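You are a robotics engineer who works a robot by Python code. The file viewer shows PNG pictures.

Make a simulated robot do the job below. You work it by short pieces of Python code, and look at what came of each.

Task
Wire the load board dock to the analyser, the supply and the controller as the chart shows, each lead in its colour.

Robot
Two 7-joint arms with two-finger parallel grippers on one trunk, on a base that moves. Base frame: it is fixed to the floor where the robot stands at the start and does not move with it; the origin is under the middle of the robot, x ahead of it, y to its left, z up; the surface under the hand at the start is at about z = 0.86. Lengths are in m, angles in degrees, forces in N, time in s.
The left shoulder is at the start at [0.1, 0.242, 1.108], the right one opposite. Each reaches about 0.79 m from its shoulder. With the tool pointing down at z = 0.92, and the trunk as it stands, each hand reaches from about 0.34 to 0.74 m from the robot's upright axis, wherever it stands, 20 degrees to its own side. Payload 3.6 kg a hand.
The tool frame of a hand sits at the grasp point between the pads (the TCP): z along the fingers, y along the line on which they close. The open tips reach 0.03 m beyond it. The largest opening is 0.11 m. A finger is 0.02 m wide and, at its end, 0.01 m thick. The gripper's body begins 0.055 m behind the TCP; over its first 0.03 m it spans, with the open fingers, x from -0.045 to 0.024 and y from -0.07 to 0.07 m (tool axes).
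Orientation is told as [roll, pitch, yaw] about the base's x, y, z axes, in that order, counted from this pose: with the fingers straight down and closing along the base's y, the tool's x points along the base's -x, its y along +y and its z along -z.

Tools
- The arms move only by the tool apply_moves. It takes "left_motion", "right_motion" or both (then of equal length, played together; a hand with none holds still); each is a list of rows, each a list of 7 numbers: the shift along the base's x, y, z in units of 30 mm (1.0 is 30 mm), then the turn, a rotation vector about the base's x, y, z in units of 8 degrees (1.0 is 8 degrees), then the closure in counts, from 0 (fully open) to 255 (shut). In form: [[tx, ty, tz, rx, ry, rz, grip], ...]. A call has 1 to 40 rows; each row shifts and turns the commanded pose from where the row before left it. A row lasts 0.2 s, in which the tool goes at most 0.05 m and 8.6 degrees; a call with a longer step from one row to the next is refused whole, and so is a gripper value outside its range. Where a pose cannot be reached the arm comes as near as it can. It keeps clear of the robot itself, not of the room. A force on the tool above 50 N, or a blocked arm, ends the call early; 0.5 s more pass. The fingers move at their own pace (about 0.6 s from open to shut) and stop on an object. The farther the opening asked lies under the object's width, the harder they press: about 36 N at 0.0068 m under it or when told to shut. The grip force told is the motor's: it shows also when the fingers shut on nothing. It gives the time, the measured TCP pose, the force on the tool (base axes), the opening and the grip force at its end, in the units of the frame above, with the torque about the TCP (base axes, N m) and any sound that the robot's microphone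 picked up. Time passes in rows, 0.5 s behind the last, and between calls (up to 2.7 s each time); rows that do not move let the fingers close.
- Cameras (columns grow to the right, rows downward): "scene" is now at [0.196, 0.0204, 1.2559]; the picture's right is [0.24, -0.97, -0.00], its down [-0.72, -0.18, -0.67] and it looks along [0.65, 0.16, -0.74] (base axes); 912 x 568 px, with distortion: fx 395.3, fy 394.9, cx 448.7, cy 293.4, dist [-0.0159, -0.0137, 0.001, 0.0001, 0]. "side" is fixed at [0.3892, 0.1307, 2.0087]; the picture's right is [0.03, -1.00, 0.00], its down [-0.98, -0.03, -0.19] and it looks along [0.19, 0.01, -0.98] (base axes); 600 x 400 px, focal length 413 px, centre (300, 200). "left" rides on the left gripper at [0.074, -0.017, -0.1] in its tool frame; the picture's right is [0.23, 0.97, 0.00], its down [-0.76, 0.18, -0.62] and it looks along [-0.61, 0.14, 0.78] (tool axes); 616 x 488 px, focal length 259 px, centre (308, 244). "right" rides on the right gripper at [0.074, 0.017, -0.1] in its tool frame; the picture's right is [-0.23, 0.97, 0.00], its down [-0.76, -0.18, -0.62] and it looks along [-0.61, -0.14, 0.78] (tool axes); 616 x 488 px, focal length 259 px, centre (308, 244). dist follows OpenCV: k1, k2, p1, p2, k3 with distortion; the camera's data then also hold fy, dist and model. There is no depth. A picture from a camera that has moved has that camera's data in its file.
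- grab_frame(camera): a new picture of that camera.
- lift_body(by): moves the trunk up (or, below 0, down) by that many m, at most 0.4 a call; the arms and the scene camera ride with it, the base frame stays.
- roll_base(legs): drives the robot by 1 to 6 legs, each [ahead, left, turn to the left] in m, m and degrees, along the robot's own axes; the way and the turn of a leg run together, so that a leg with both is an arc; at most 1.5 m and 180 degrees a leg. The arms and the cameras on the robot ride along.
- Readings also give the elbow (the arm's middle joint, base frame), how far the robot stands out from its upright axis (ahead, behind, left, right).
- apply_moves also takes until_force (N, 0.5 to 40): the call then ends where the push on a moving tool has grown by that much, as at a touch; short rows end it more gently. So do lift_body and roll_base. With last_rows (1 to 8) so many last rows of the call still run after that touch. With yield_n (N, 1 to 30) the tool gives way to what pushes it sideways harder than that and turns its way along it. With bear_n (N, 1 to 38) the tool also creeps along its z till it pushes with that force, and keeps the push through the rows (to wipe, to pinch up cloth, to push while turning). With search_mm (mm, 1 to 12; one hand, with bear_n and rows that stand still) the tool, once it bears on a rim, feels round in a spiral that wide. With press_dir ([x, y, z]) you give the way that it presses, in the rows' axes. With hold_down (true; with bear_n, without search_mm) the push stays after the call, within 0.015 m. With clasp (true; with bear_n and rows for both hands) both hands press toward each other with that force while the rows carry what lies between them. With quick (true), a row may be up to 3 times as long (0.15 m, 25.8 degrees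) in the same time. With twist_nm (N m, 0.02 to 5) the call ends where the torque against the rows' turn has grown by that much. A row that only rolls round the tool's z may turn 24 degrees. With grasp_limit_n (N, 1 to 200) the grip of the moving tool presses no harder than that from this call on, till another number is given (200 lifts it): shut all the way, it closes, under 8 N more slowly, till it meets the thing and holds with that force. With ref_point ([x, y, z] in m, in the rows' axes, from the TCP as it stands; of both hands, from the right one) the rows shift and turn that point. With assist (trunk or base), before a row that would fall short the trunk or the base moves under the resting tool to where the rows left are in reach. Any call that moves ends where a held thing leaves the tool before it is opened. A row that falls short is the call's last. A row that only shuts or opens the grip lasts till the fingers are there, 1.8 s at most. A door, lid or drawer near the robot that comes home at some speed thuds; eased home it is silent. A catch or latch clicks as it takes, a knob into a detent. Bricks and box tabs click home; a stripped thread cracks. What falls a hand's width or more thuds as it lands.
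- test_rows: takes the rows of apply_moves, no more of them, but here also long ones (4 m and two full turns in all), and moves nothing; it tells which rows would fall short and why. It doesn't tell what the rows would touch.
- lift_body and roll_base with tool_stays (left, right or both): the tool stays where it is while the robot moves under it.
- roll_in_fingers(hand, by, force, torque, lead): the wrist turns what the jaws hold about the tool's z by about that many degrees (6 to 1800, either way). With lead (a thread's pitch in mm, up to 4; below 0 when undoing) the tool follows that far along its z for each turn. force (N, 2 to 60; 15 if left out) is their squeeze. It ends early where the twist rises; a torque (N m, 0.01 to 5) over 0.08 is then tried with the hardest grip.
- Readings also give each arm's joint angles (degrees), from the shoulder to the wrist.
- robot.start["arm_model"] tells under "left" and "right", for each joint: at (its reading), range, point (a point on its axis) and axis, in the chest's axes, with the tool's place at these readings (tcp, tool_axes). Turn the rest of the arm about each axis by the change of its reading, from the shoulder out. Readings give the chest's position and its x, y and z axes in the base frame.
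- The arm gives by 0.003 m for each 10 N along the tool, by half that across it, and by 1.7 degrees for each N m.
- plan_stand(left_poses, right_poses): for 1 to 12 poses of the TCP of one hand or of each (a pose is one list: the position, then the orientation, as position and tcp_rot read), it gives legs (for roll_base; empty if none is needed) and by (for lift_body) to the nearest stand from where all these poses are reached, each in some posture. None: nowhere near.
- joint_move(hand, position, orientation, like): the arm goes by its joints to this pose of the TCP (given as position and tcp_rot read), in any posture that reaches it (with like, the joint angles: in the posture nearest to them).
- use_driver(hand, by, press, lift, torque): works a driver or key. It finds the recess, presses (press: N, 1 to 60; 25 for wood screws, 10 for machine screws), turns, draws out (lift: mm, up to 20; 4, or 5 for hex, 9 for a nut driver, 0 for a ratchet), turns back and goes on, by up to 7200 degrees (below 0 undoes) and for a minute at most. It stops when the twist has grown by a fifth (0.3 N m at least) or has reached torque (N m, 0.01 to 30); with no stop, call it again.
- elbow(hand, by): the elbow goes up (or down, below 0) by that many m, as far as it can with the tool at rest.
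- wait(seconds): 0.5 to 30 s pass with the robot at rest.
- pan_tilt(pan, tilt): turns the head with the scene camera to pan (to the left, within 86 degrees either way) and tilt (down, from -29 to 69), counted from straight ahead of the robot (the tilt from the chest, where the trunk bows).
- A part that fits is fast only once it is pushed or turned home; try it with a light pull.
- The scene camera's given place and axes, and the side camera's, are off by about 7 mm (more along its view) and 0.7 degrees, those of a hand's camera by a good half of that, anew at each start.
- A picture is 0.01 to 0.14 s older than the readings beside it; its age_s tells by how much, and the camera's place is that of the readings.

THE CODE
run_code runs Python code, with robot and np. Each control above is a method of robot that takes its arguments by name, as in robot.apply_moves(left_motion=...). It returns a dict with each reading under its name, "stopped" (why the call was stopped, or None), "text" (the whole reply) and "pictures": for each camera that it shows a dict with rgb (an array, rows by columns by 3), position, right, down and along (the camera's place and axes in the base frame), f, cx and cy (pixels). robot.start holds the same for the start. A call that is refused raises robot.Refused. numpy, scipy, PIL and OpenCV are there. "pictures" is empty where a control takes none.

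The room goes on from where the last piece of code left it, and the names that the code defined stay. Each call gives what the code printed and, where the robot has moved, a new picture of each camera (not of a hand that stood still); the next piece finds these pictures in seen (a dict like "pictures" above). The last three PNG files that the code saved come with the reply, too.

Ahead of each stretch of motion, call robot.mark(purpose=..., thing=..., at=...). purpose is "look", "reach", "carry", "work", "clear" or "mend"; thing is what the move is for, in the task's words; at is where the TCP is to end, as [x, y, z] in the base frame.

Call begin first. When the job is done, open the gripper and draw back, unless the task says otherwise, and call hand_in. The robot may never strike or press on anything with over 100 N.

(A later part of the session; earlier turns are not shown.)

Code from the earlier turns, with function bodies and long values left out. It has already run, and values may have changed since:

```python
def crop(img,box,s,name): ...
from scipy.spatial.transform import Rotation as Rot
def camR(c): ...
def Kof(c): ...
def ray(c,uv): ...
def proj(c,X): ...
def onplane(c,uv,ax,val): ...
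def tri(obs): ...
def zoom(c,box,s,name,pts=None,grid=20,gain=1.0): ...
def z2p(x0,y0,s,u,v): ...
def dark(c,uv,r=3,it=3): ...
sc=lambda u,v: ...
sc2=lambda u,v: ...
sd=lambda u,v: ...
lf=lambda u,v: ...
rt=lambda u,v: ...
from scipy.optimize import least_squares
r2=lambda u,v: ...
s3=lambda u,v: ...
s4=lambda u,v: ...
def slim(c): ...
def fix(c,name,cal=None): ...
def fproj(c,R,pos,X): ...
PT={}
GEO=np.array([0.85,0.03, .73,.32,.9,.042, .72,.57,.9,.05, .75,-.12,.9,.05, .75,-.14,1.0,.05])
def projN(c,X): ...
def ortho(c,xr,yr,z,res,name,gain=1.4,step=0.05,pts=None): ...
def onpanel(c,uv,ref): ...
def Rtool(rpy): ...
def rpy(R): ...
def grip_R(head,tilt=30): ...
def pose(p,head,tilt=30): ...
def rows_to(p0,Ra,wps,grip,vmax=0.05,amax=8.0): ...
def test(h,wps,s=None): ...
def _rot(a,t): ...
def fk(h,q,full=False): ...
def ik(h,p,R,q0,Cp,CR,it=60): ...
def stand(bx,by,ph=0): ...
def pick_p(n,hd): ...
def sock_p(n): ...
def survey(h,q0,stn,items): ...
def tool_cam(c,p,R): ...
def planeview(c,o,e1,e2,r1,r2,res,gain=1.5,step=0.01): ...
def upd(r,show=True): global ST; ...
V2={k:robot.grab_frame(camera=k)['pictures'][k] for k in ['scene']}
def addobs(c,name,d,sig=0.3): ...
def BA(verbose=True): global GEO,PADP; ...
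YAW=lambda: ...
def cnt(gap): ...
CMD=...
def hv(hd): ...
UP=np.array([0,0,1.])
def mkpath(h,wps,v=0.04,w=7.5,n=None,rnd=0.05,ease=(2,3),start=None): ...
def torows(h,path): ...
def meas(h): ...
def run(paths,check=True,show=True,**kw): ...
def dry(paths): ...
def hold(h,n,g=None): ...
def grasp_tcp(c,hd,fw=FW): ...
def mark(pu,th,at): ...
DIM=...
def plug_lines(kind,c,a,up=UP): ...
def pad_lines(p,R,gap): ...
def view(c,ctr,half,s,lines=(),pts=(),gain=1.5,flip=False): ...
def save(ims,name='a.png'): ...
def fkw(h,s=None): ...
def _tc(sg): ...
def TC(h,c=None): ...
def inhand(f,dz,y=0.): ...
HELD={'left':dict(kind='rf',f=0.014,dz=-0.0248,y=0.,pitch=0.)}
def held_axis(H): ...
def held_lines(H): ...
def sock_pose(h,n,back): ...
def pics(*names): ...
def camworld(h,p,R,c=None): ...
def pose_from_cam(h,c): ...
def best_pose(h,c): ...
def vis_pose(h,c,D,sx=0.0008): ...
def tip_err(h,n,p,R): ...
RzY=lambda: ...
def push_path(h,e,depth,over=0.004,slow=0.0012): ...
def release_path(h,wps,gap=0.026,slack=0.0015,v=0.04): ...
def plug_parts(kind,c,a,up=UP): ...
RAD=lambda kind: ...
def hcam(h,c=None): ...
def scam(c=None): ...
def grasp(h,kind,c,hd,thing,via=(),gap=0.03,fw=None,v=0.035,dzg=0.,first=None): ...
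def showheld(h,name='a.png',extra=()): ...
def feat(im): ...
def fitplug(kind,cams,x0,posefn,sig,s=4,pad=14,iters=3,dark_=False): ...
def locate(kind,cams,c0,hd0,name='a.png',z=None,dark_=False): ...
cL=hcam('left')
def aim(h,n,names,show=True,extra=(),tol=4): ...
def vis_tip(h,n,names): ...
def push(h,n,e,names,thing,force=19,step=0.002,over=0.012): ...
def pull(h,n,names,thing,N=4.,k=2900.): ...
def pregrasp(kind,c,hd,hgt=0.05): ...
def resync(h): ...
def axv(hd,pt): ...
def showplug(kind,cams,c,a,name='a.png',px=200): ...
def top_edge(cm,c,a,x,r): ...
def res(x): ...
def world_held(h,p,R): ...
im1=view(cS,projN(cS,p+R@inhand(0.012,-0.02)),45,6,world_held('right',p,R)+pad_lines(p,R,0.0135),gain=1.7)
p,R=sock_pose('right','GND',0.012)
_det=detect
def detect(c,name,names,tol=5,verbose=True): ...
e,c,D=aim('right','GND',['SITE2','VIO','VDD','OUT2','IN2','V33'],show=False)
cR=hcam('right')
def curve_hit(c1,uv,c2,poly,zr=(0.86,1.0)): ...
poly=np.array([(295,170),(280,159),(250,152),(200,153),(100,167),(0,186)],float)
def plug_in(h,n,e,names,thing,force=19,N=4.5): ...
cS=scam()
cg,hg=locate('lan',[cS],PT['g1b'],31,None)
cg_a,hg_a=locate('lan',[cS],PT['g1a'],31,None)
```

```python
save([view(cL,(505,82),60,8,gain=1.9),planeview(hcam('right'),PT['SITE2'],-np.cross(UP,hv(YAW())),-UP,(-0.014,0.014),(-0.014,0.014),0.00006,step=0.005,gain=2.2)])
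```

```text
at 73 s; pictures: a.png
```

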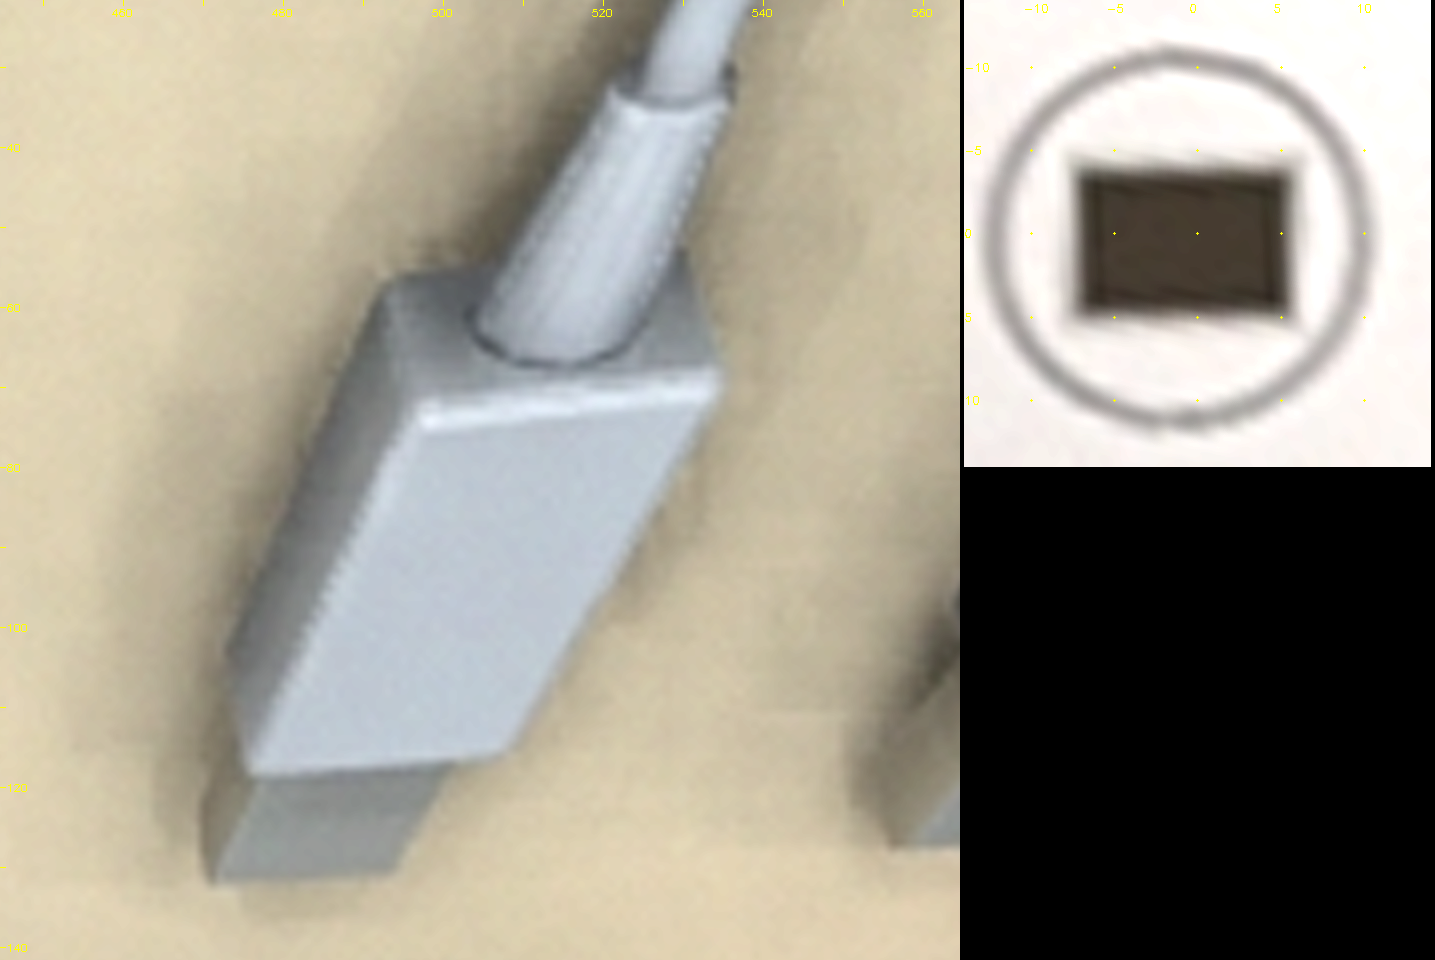

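```python
f1=lambda x,y:np.array([445+(x+.5)/8-.5,22+(y+.5)/8-.5]);f2=lambda x,y:np.array([349+(x-652+.5)/9-.5,272+(y+.5)/9-.5])
ob=[(cL,'b',-1,-1,1,f1(420,405)),(cL,'b',-1,1,1,f1(722,372)),(cL,'b',1,-1,1,f1(249,777)),(cL,'b',1,1,1,f1(516,750)),(cL,'b',-1,-1,-1,f1(385,280)),(cL,'b',-1,1,-1,f1(686,248)),(cL,'b',1,-1,-1,f1(225,655)),(cL,'t',1,-1,1,f1(211,884)),(cL,'t',1,1,1,f1(396,873)),(cL,'t',1,-1,-1,f1(200,815)),
(cS,'b',1,1,1,f2(1043,226)),(cS,'b',1,-1,1,f2(1136,190)),(cS,'b',-1,-1,1,f2(1224,316)),(cS,'b',-1,1,1,f2(1131,358)),(cS,'b',-1,1,-1,f2(1133,400)),(cS,'t',1,1,1,f2(1012,183)),(cS,'t',1,-1,1,f2(1083,146))]
def res(x):
    L,w,hh,pl,pw,ph=x[6:];r=[]
    for cm,k,i,j,l,uv in ob:
        o=x[:3] if cm is cL else x[3:6];a=hv(o[2]);s_=np.cross(UP,a);c=np.array([o[0],o[1],GEO[0]+hh])
        X=c+a*i*L/2+s_*j*w+UP*l*hh if k=='b' else c+a*(L/2+pl)+s_*j*pw+UP*l*ph
        r.extend(projN(cm,X)-uv)
    return np.array(r)
s=least_squares(res,[.548,.24,29,.548,.24,29,.026,.008,.006,.012,.006,.004],x_scale=[.001,.001,1]*2+[.001]*6);print(s.x,np.abs(s.fun).max())
DIM['lan'].update(dict(zip(['L','w','hh','pl','pw','ph'],s.x[6:])));DIM['lan']['bl']=0.013
cg=np.array([(s.x[0]+s.x[3])/2,(s.x[1]+s.x[4])/2,GEO[0]+DIM['lan']['hh']]);hg=(s.x[2]+s.x[5])/2
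pre=pregrasp('lan',cg,hg,0.045)
pr=release_path('right',[([0.60,0.13,1.0],grip_R(12),cnt(0.03)),(pre+[0,-0.01,0.02],grip_R(hg)),(pre,)])
mark('reach','grey lead for SITE 2',grasp_tcp(cg,hg))
r=run({'right':pr})
if r:
    resync('right');cR=hcam('right');cg2,hg2=locate('lan',[cR],cg,hg)
```

```text
[ 0.5471  0.2403 31.7048  0.5469  0.2393 30.829   0.0252  0.0075  0.0055  0.012   0.0059  0.0034] 1.1567604241352
t 76.2 stopped: None
  > right joints allow a turn about the tool's z of: [70.0, -270.0]
  right [0.528, 0.2264, 0.9385] [0.5, -30.8, 31.0] F [-0.6, -0.1, 0.4] T [0.02, -0.01, 0.03] gap 0.0306 gf 0.0 q [ 121   17 -110  119   86  -71  101]
  meas-cmd right [ 2.  -0.7  1.5] [ 0.78 -0.46 -0.01]
plug [0.5485 0.2416 0.866 ] hd 30.8
at 76 s; pictures: scene, right, side, a.png
```

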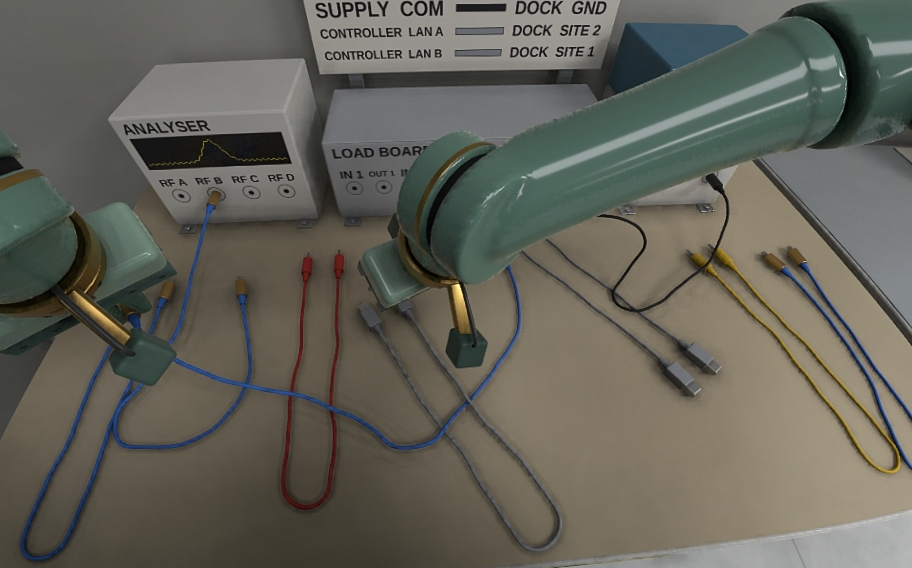

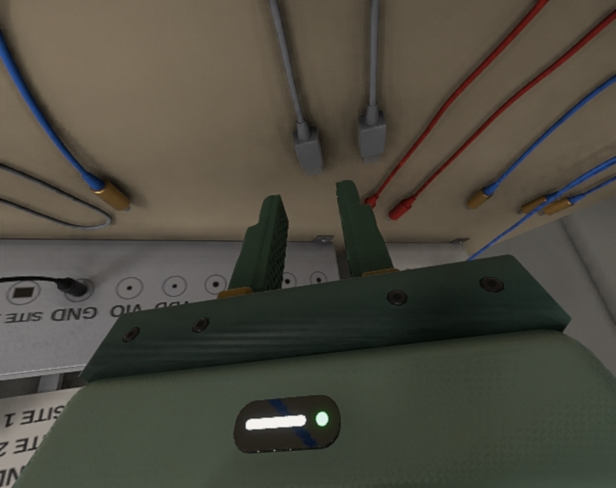

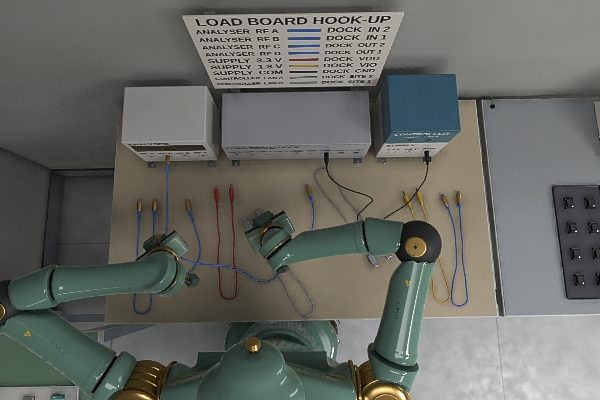

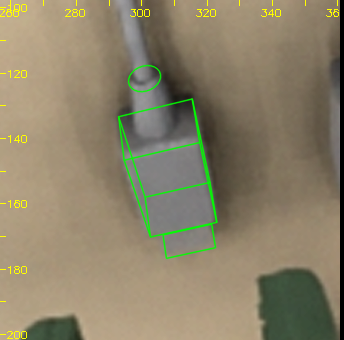

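```python
DIM['lan'].update(L=0.025,w=0.0077,hh=0.0057,pl=0.012,pw=0.006,ph=0.0037)
cg=np.array([0.5478,0.2409,GEO[0]+0.0057])
r=grasp('right','lan',cg,31,'grey lead for SITE 1',gap=0.03,fw=0.0145,v=0.02)
showheld('right','b.png')
if r and 0.012<r['right_finger_gap']<0.017:
    p0=CMD['right'][0];p,R=sock_pose('right','SITE1',0.010)
    mark('carry','grey lead to SITE 1',p)
    r=run({'right':mkpath('right',[(p0+[0,-0.005,0.07],),([0.60,0.06,1.01],grip_R(8)),(p-hv(YAW())*0.008+UP*0.045,R),(p-hv(YAW())*0.002,R)],v=0.03,rnd=0.04)})
    e,c,D=aim('right','SITE1',['VIO','VDD','OUT2','V33','V18','SITE2'])
```

```text
t 78.1 stopped: None
  > right joints allow a turn about the tool's z of: [70.0, -300.0]
  right [0.5361, 0.2337, 0.8918] [-0.2, -30.1, 31.3] F [0.5, 0.1, -0.1] T [0.0, -0.01, 0.04] gap 0.0149 gf 35.9 q [ 115   14 -113  115   80  -70  102]
  meas-cmd right [ 0.7  0.3 -0.2] [-0.1  -0.18  0.2 ]
held [ 13.9115   0.2229 -25.5391]
t 81.5 stopped: None
  > right joints allow a turn about the tool's z of: [80.0, -260.0]
  right [0.6761, 0.0209, 0.9421] [-0.1, -29.8, 2.4] F [0.3, 0.2, 0.7] T [0.02, 0.01, 0.01] gap 0.0149 gf 35.7 q [ 121   39 -116  102   92  -71   88]
  meas-cmd right [-0.   0.5  1.4] [-0.09  0.2   0.12]
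{'VIO': [0.6, -0.3], 'VDD': [0.9, -0.3], 'OUT2': [1.3, -0.2], 'V33': [-0.3, -0.5], 'V18': [-0.5, -0.5]} dropped ['SITE2']
vis-meas [-0.  -0.1  0. ] res 0.08 tip err [-12.79   0.6    1.35] cmd [-12.  -0.   0.]
at 81 s; pictures: scene, right, side, b.png, a.png
```

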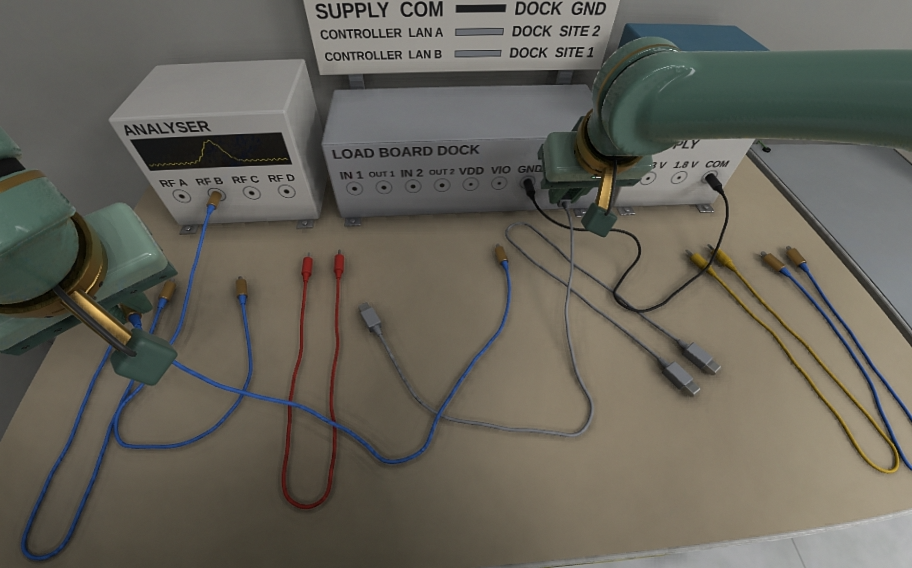

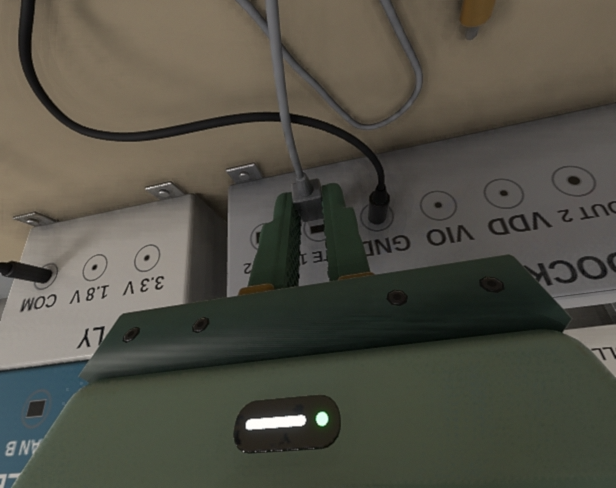

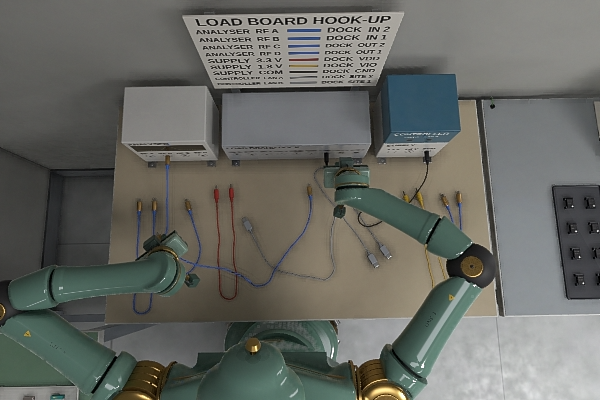

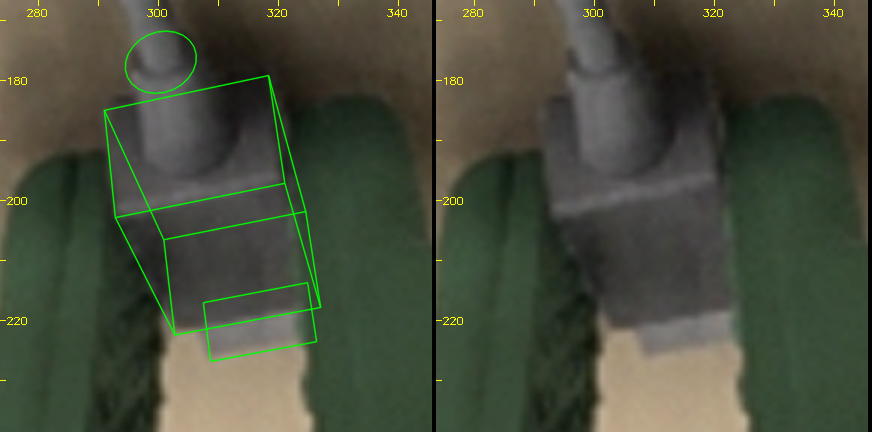

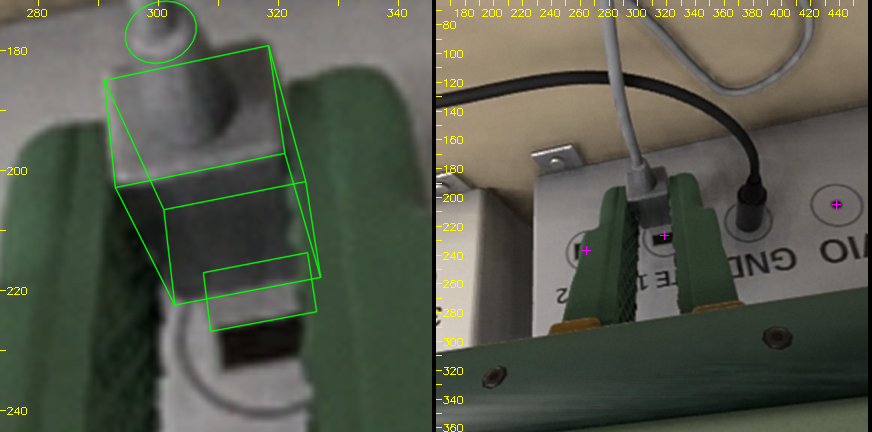

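```python
addobs(c,'right',D,0.25)
HELD['right']['dz']-=0.0004;e[2]-=0.0004
ok=plug_in('right','SITE1',e,['VIO','VDD','OUT2','V33','V18'],'grey lead into SITE 1')
cS=scam();cb,hb=locate('rf',[cS],onplane(cS,(501,253),2,0.867),8)
```

```text
push: stopped in row 16 (r of 17 ['heard: snap'] F [-6.7, -1.2, 1.8] T [-0.06, 0.11, -0.07] tip [13.31  0.12 -0.62] res 0.12 gap 0.0149
pull: [3.18, -0.35, 1.01] [] tip [13.23  0.07 -0.47]
plug [0.6242 0.1068 0.867 ] hd 9.8
at 86 s; pictures: scene, right, side, a.png
```

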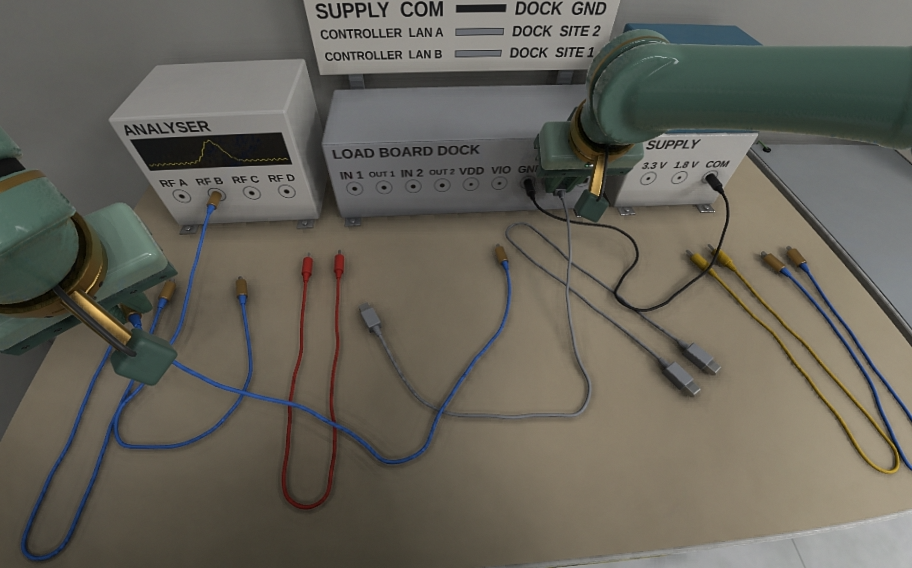

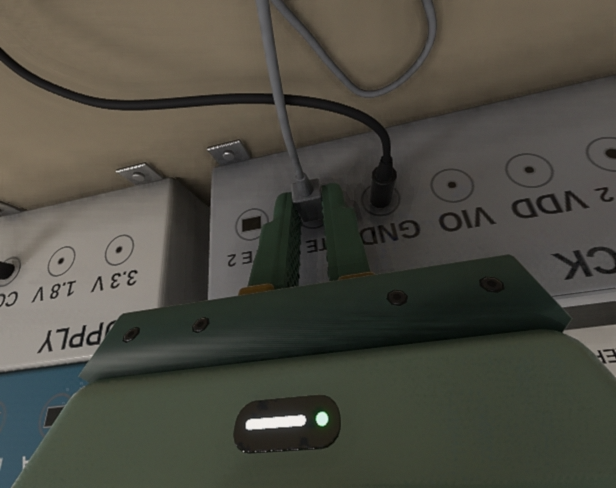

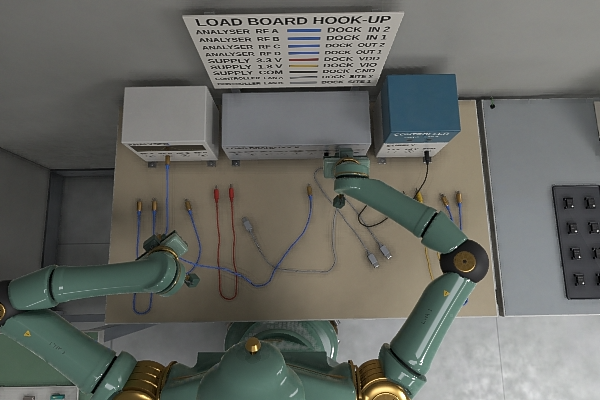

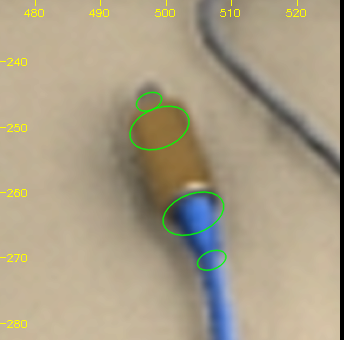

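```python
def reach(h,kind,c,hd,thing,via=(),gap=0.028,fw=0.0145,release=True,other=None,v=0.04):
    g=grasp_tcp(c,hd,fw);R=grip_R(hd)
    if release:
        p,Ra,_=CMD[h];CMD[h][0]=p+(meas(h)[0]-p)*0.3
        p1=CMD[h][0]+hv(YAW())*0.0012
        first=[(p1,Ra,255),(p1,Ra,cnt(0.025)),(p1,Ra,cnt(0.025))];via=[(p1-Ra[:,2]*0.045,)]+list(via);st0=first[-1]
    else: first=[];st0=CMD[h]
    pth=first+mkpath(h,list(via)+[(g+UP*0.04-hv(hd)*0.008,R,cnt(gap)),(g+UP*0.003,R,cnt(gap))],v=v,rnd=0.03,start=st0,ease=(1,4))
    mark('reach',thing,g)
    ps={h:pth}
    if other: ps.update(other(len(pth)))
    r=run(ps,show=False)
    if r is None: return None
    print('reach',r['stopped'],'F',r[h+'_force'],'q',np.round(r[h+'_joint angles']).astype(int),[l for l in r['text'].split('\n') if 'heard' in l])
    for k in ps: resync(k)
    return r
def close_on(h,kind,c,hd,thing,fw=0.0145,dark_=False,refit=True,name='b.png'):
    cm=hcam(h)
    if refit:
        c2,hd2=locate(kind,[cm],c,hd,None,dark_=dark_);d=Rot.from_euler('z',-hd,degrees=True).apply(c2-np.array(c));print('refit d',(d*1000).round(1))
        if np.abs(d).max()>0.004: print('LARGE');showplug(kind,[cm],c2,hv(hd2));return None
        c=np.array(c)+(c2-np.array(c))*0.6
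    im0=view(cm,projN(cm,np.array(c)),36,5,plug_lines(kind,c,hv(hd)),gain=1.9)
    g=grasp_tcp(c,hd,fw);R=grip_R(hd);mark('reach',thing,g)
    r=run({h:[(g,R,CMD[h][2]),(g,R,255),(g,R,255)]},show=False)
    p,Rm=best_pose(h,pics(h)[h]);p=(2*p+g)/3;d=Rot.from_euler('z',-hd,degrees=True).apply(np.array(c)-p)
    HELD[h]=dict(kind=kind,f=d[0],dz=d[2],y=0.,pitch=0.);print('held',(d*1000).round(1),'gap',r[h+'_finger_gap'],'F',r[h+'_force'])
    cc=pics(h)[h];t=TC(h,cc);save([im0,view(t,projN(t,inhand(0.014,-0.025)),36,5,held_lines(HELD[h]),gain=1.9)],name)
    lo,hi=(0.014,0.016) if kind=='lan' else (0.0103,0.0124)
    return lo<r[h+'_finger_gap']<hi
cb=cb+hv(hb)*0.0015;hb=10
r=reach('right','rf',cb,hb,'blue lead for OUT 1')
ok=r and close_on('right','rf',cb,hb,'blue lead for OUT 1')
```

```text
reach None F [-0.7, 0.5, 0.0] q [ 116   31 -116  113   80  -71  104] []
plug [0.6235 0.1081 0.867 ] hd 10.1
refit d [-1.9  1.4  0. ]
held [ 14.4   0.8 -25.6] gap 0.0116 F [0.4, 0.4, 0.1]
at 90 s; pictures: scene, right, side, b.png
```

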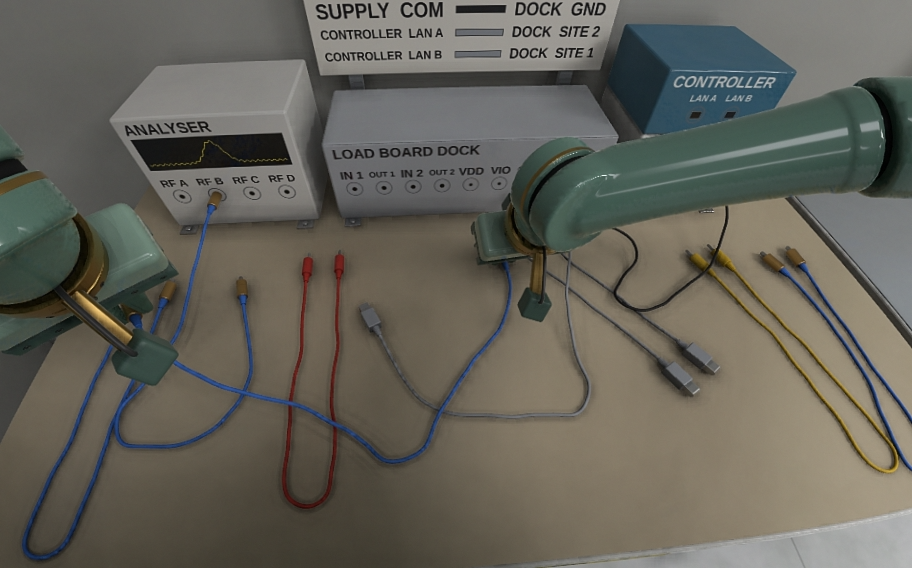

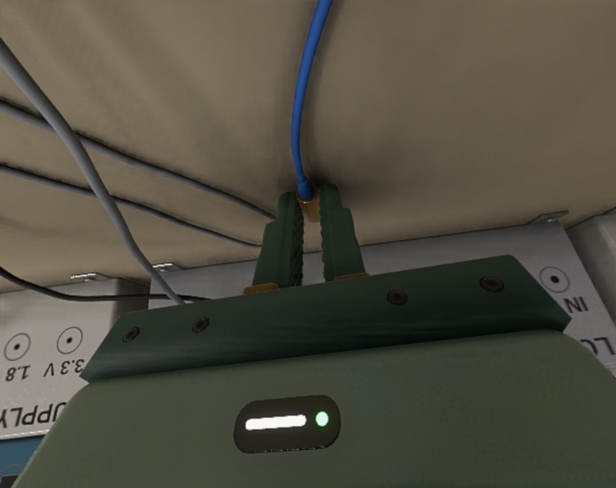

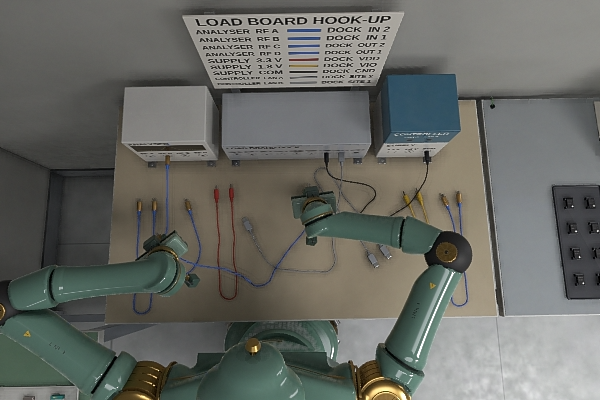

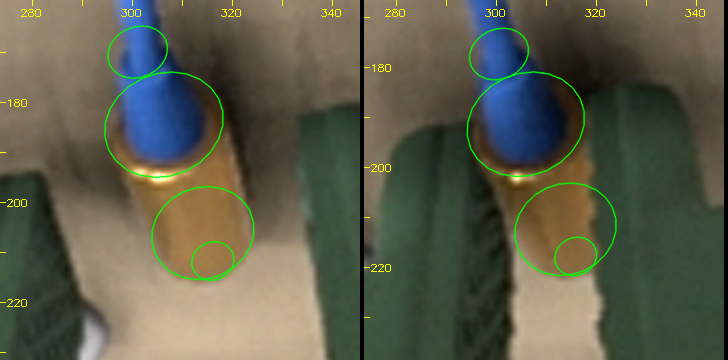

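```python
def carry_path(h,n,via,back=0.012,lift=0.06,v=0.035,appr=0.035,drop=0.002):
    p0=CMD[h][0];p,R=sock_pose(h,n,back)
    return mkpath(h,[(p0+UP*lift,)]+list(via)+[(p-hv(YAW())*appr+UP*drop,R),(p,R)],v=v,rnd=0.04),p
pr,p=carry_path('right','OUT1',[([0.61,0.2,0.975],grip_R(4))],v=0.03)
pl=mkpath('left',[([0.49,0.49,1.12],grip_R(40,35)),([0.57,0.54,1.25],grip_R(40,50))],n=len(pr))
mark('carry','blue lead to OUT 1',p)
r=run({'right':pr,'left':pl})
if r: e,c,D=aim('right','OUT1',['IN1','IN2','OUT2','VDD','RFD'])
```

```text
t 93.4 stopped: None
  > left joints allow a turn about the tool's z of: [40.0, -320.0]
  > right joints allow a turn about the tool's z of: [70.0, -270.0]
  left [0.5675, 0.54, 1.2473] [0.2, -50.0, 39.5] F [0.0, 0.4, -0.5] T [0.01, -0.02, 0.0] gap 0.011 gf 35.8 q [ 160   48 -113  107 -142  124 -139]
  right [0.6699, 0.2667, 0.9404] [-0.1, -30.3, 2.4] F [-0.5, 0.9, -0.1] T [0.01, -0.01, 0.05] gap 0.0116 gf 35.8 q [ 116   -1 -110   75  100  -79  104]
  meas-cmd right [-0.2  0.3 -0.3] [-0.07 -0.3   0.12]
  meas-cmd left [-2.5  0.  -2.7] [ 0.1   0.08 -0.35]
{'IN1': [1.6, -1.2], 'IN2': [2.0, -0.5], 'OUT2': [-0.1, -0.7], 'RFD': [3.3, -1.9]} dropped ['VDD']
vis-meas [ 0.8 -1.1  0.2] res 1.12 tip err [-11.78  -0.76   0.36] cmd [-12.   0.   0.]
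at 93 s; pictures: scene, right, left, side, a.png
```

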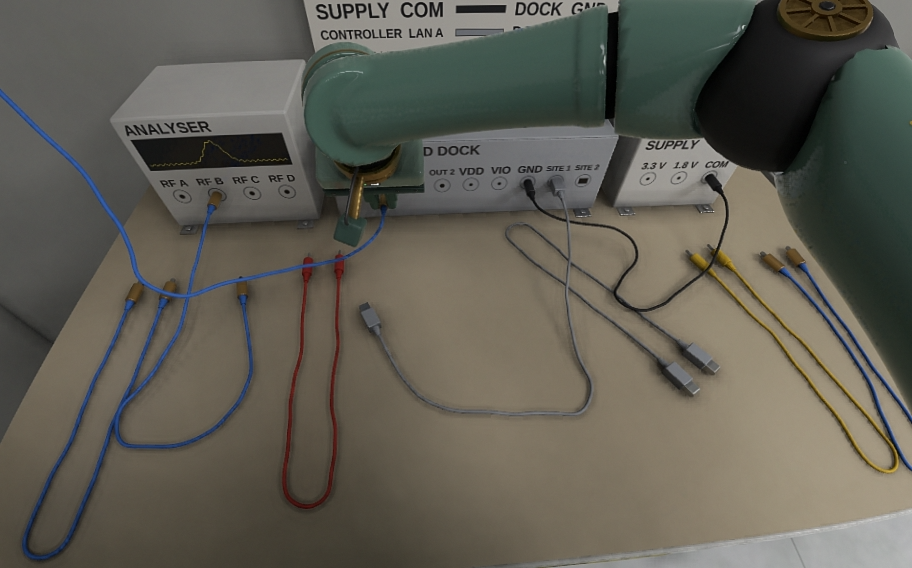

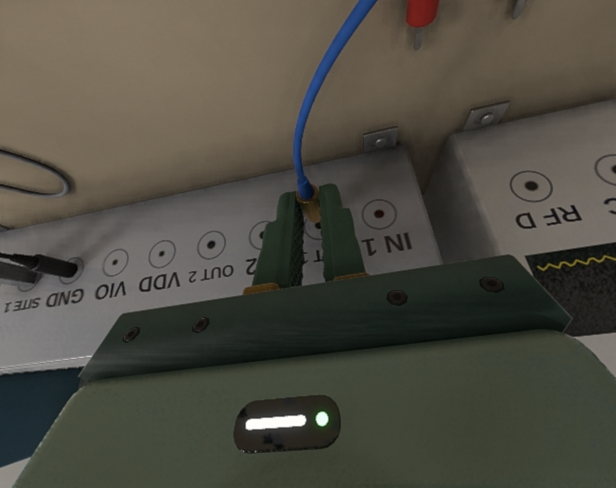

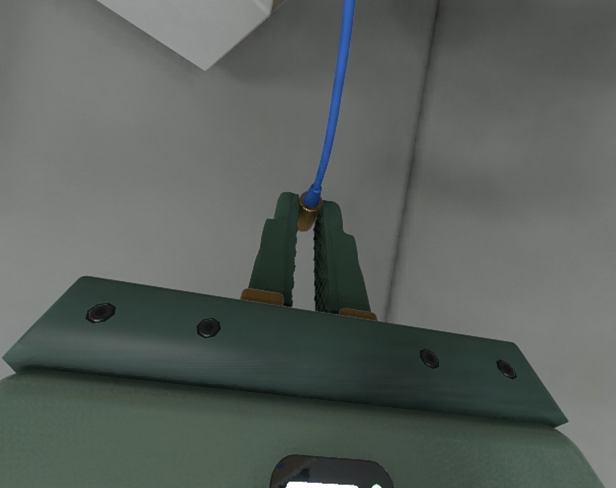

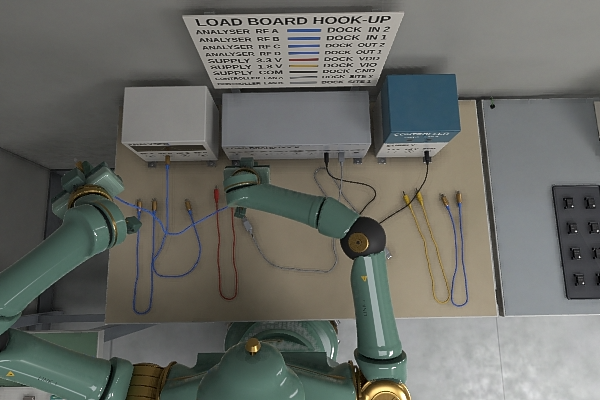

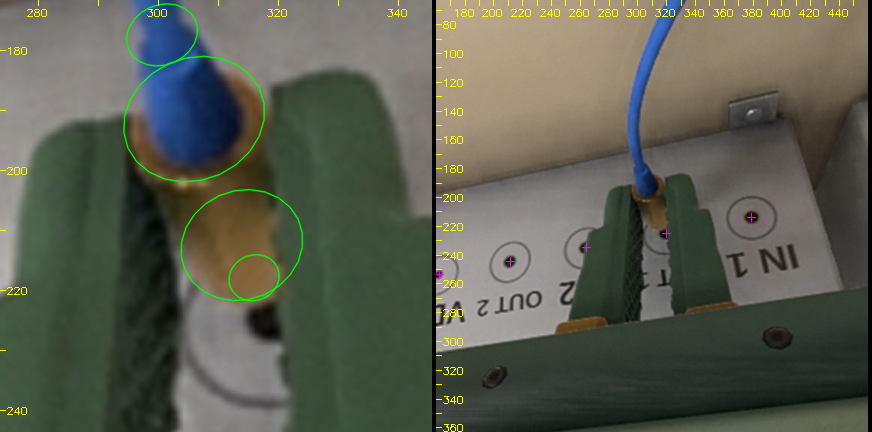

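```python
def detect(c,name,names,tol=5,verbose=True):
    cf=fix(c,name)
    if name in('left','right'):
        def vis(n):
            u,v=proj(cf,PT[n])
            if name=='right': return not(250<u<362 and v>180) and v<305-(u-130)*0.16
            return not(248<u<368 and v>185) and v<268+(u-80)*0.155
        names=[n for n in names if vis(n)]
    D=_det(c,name,names,tol,False);dd={n:v-proj(cf,PT[n]) for n,v in D.items()}
    ok=[n for n in dd if np.abs(dd[n]).max()<tol+1.5]
    while name in('left','right') and len(ok)>2:
        rs=np.abs(vis_pose(name,c,{n:D[n] for n in ok})[3]).reshape(-1,2).max(1)
        if rs.max()<0.7: break
        ok.pop(int(rs.argmax()))
    if verbose: print('used',ok,'dropped',[n for n in names if n not in ok])
    return {n:D[n] for n in ok}
nm=['IN1','OUT2','VDD','VIO','RFD']
e,c,D=aim('right','OUT1',nm,show=False);addobs(c,'right',D,0.25);print(list(D))
ok=plug_in('right','OUT1',e,nm,'blue lead into OUT 1',force=21)
cS=scam();cd=fix(pics('side')['side'],'side')
save([view(cS,(700,250),60,6,gain=1.7),view(cd,(412,195),36,10,gain=1.3)])
```

```text
vis-meas [ 1.2 -0.8  0.2] res 0.1 tip err [-11.43  -0.55   0.31] cmd [-12.   0.   0.]
['IN1', 'OUT2', 'VDD', 'VIO', 'RFD']
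push: stopped in row 13 (r of 14 ['heard: snap'] F [-6.1, -2.4, 1.4] T [-0.06, 0.16, -0.04] tip [ 5.85  0.06 -0.06] res 0.25 gap 0.0116
pull: [2.71, -0.12, -0.88] [] tip [ 5.77 -0.   -0.01]
at 98 s; pictures: scene, right, side, a.png
```

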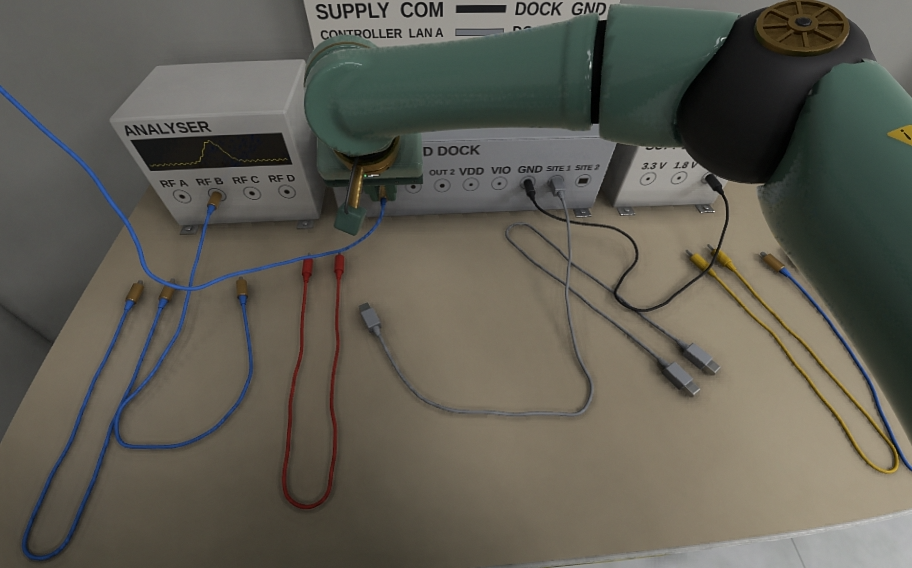

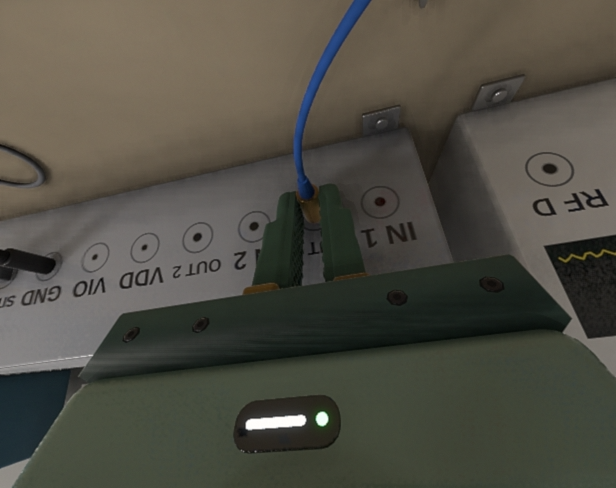

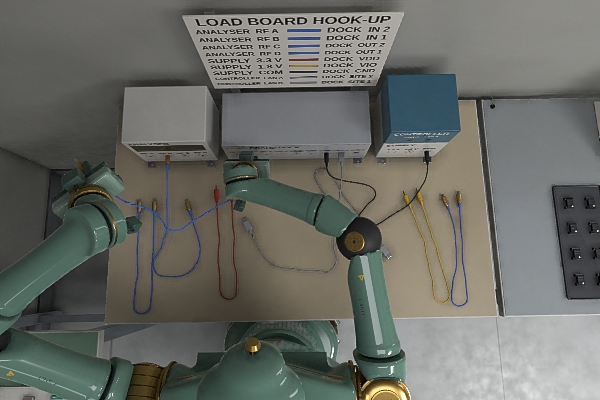

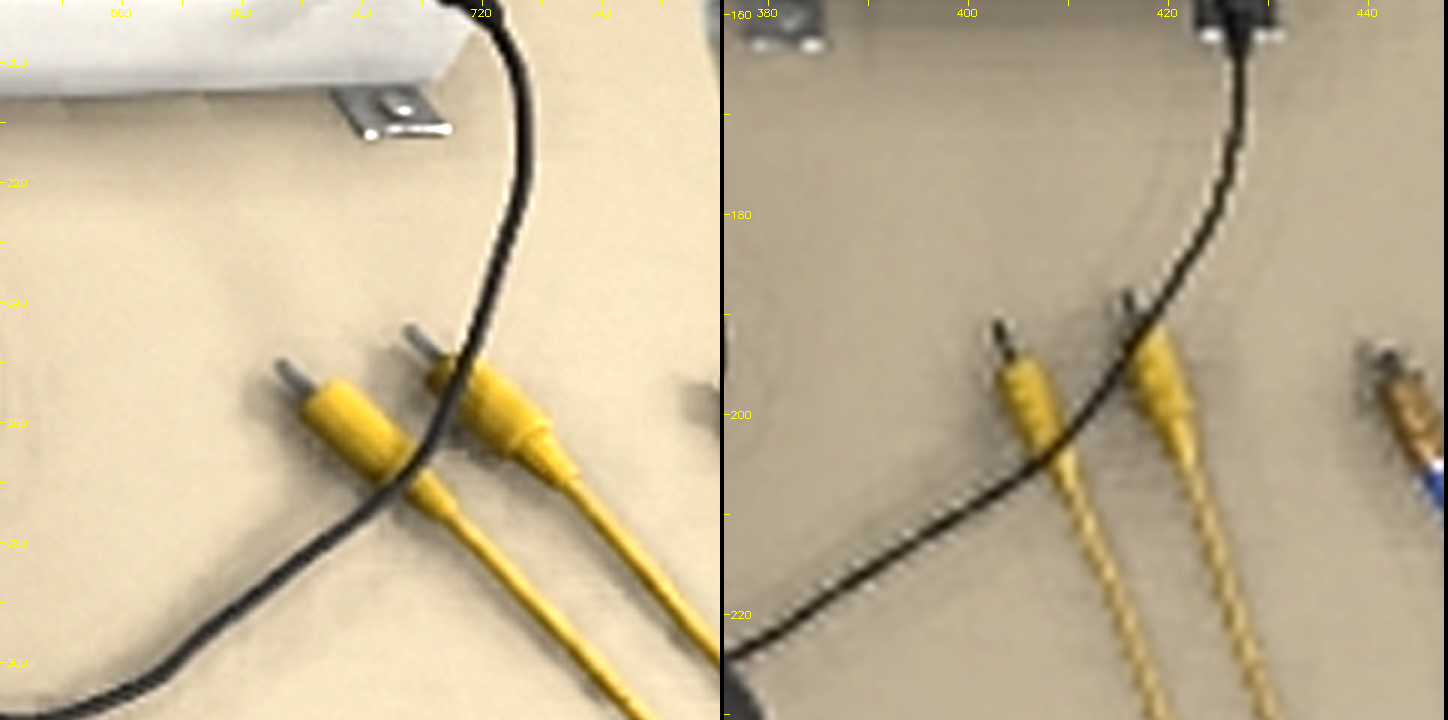

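```python
fs=lambda x,y:np.array([640+(x+.5)/6-.5,190+(y+.5)/6-.5]);fd=lambda x,y:np.array([376+(x-724+.5)/10-.5,159+(y+.5)/10-.5])
poly=np.array([fd(*q) for q in [(1240,50),(1236,130),(1222,200),(1185,272),(1140,338),(1100,392),(1065,438),(1020,474),(950,518),(860,572),(760,642)]])
for q in [(525,150),(505,255),(470,360),(440,425),(400,480),(350,525),(250,600),(160,675)]:
    d,X=curve_hit(cS,fs(*q),cd,poly,(0.86,0.93));print(X,round(d,2))
cy1,hy1=locate('ban',[cS],PT['y1'],22,None);cy2,hy2=locate('ban',[cS],PT['y2'],17,None)
c2=fix(V2['scene'],'scene')
cy1,hy1=locate('ban',[c2],PT['y1'],22,None);cy2,hy2=locate('ban',[c2],PT['y2'],17,None)
cr1,hr1=locate('ban',[cS],PT['red1'],3,None);cr2,hr2=locate('ban',[cS],PT['red2'],3,None)
save([view(cS,(710,258),30,8,plug_lines('ban',cy1,hv(hy1))+plug_lines('ban',cy2,hv(hy2)),gain=1.7),view(cS,(322,265),30,8,plug_lines('ban',cr1,hv(hr1))+plug_lines('ban',cr2,hv(hr2)),gain=1.7)])
```

```text
[ 0.6637 -0.212   0.904 ] 0.04
[ 0.6401 -0.2019  0.893 ] 0.09
[ 0.6093 -0.1803  0.8905] 0.04
[ 0.5971 -0.1721  0.8825] 0.02
[ 0.5963 -0.1718  0.865 ] 0.01
[ 0.584  -0.1551  0.864 ] 0.03
[ 0.5652 -0.1254  0.8615] 0.02
[ 0.5461 -0.0982  0.8605] 0.09
plug [ 0.6086 -0.167   0.8668] hd 22.5
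plug [ 0.6174 -0.2018  0.8668] hd 17.2
plug [ 0.6081 -0.1672  0.8668] hd 21.7
plug [ 0.6175 -0.2013  0.8668] hd 18.0
plug [0.6138 0.3691 0.8668] hd 5.7
plug [0.616  0.327  0.8668] hd 5.4
at 98 s; pictures: a.png
```

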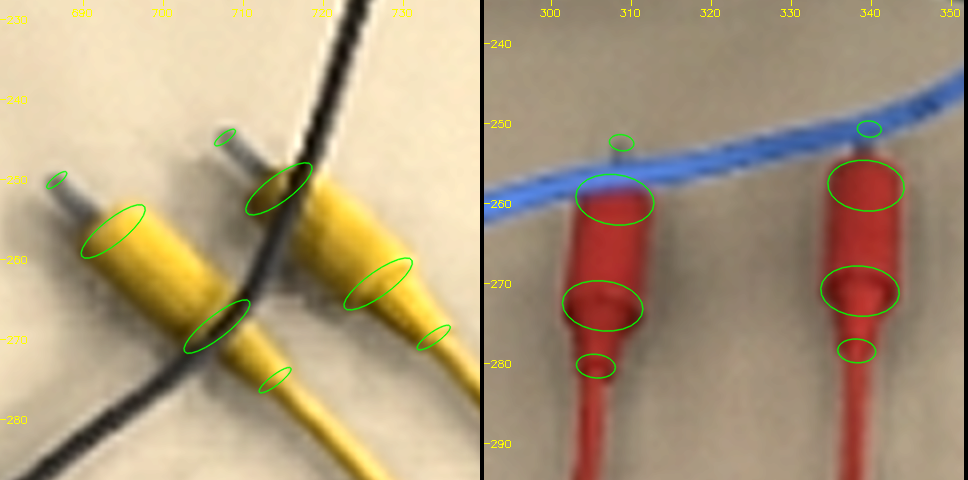

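```python
def low_pose(c,hd,a_front,tilt,clear=0.0012):
    t=np.radians(tilt);p=np.array(c,float)+hv(hd)*(a_front-(0.0297*np.sin(t)+0.0096*np.cos(t)))
    p[2]=GEO[0]+clear+0.0297*np.cos(t)+0.0096*np.sin(t);return p,grip_R(hd,tilt)
def rel_first(h):
    p,Ra,_=CMD[h];CMD[h][0]=p+(meas(h)[0]-p)*0.3;p1=CMD[h][0]+hv(YAW())*0.0012
    return [(p1,Ra,255),(p1,Ra,cnt(0.025)),(p1,Ra,cnt(0.025))],(p1-Ra[:,2]*0.045,)
cy1=np.array([0.6084,-0.1671,0.8668]);hy1=22
pl0,Rl0=low_pose(cy1,hy1,-0.033,12,0.004)
first,up=rel_first('right')
pr=first+mkpath('right',[up,([0.60,0.12,1.03],grip_R(8,27),cnt(0.023)),(pl0+[-0.01,0.02,0.09],Rl0),(pl0+UP*0.04,),(pl0,)],start=first[-1],rnd=0.035,ease=(1,4))
for park,hd,tl in [([0.76,0.50,1.385],45,80),([0.75,0.52,1.37],35,70)]:
    pl=hold('left',7)+mkpath('left',[(park,grip_R(hd,tl))],n=len(pr)-7)
    t=dry({'left':pl,'right':pr});print(t)
    if 'short' not in t: break
mark('reach','yellow lead for VIO',grasp_tcp(cy1,hy1))
r=run({'left':pl,'right':pr})
if r:
    resync('right');resync('left');cR=hcam('right');showplug('ban',[cR],cy1,hv(hy1),px=300)
```

```text
every row is in reach
t 102.9 stopped: None
  > left joints allow a turn about the tool's z of: [40.0, -310.0]
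  > right joints allow a turn about the tool's z of: [140.0, -210.0]
  left [0.7569, 0.4999, 1.3836] [2.2, -80.2, 42.6] F [0.6, 0.3, -0.2] T [0.0, -0.02, 0.01] gap 0.011 gf 35.9 q [ 146   12 -119   49 -151   94 -137]
  right [0.5644, -0.1872, 0.8969] [0.2, -12.9, 21.5] F [-0.2, 0.2, -1.1] T [-0.01, 0.0, -0.02] gap 0.0238 gf 0.0 q [ 114   76 -109  108  111  -82   35]
  meas-cmd left [-3.1 -0.1 -1.4] [ 0.41  0.12 -0.23]
  meas-cmd right [ 1.  -1.9  1.4] [ 0.51 -0.76 -0.46]
at 103 s; pictures: scene, right, left, side, a.png
```

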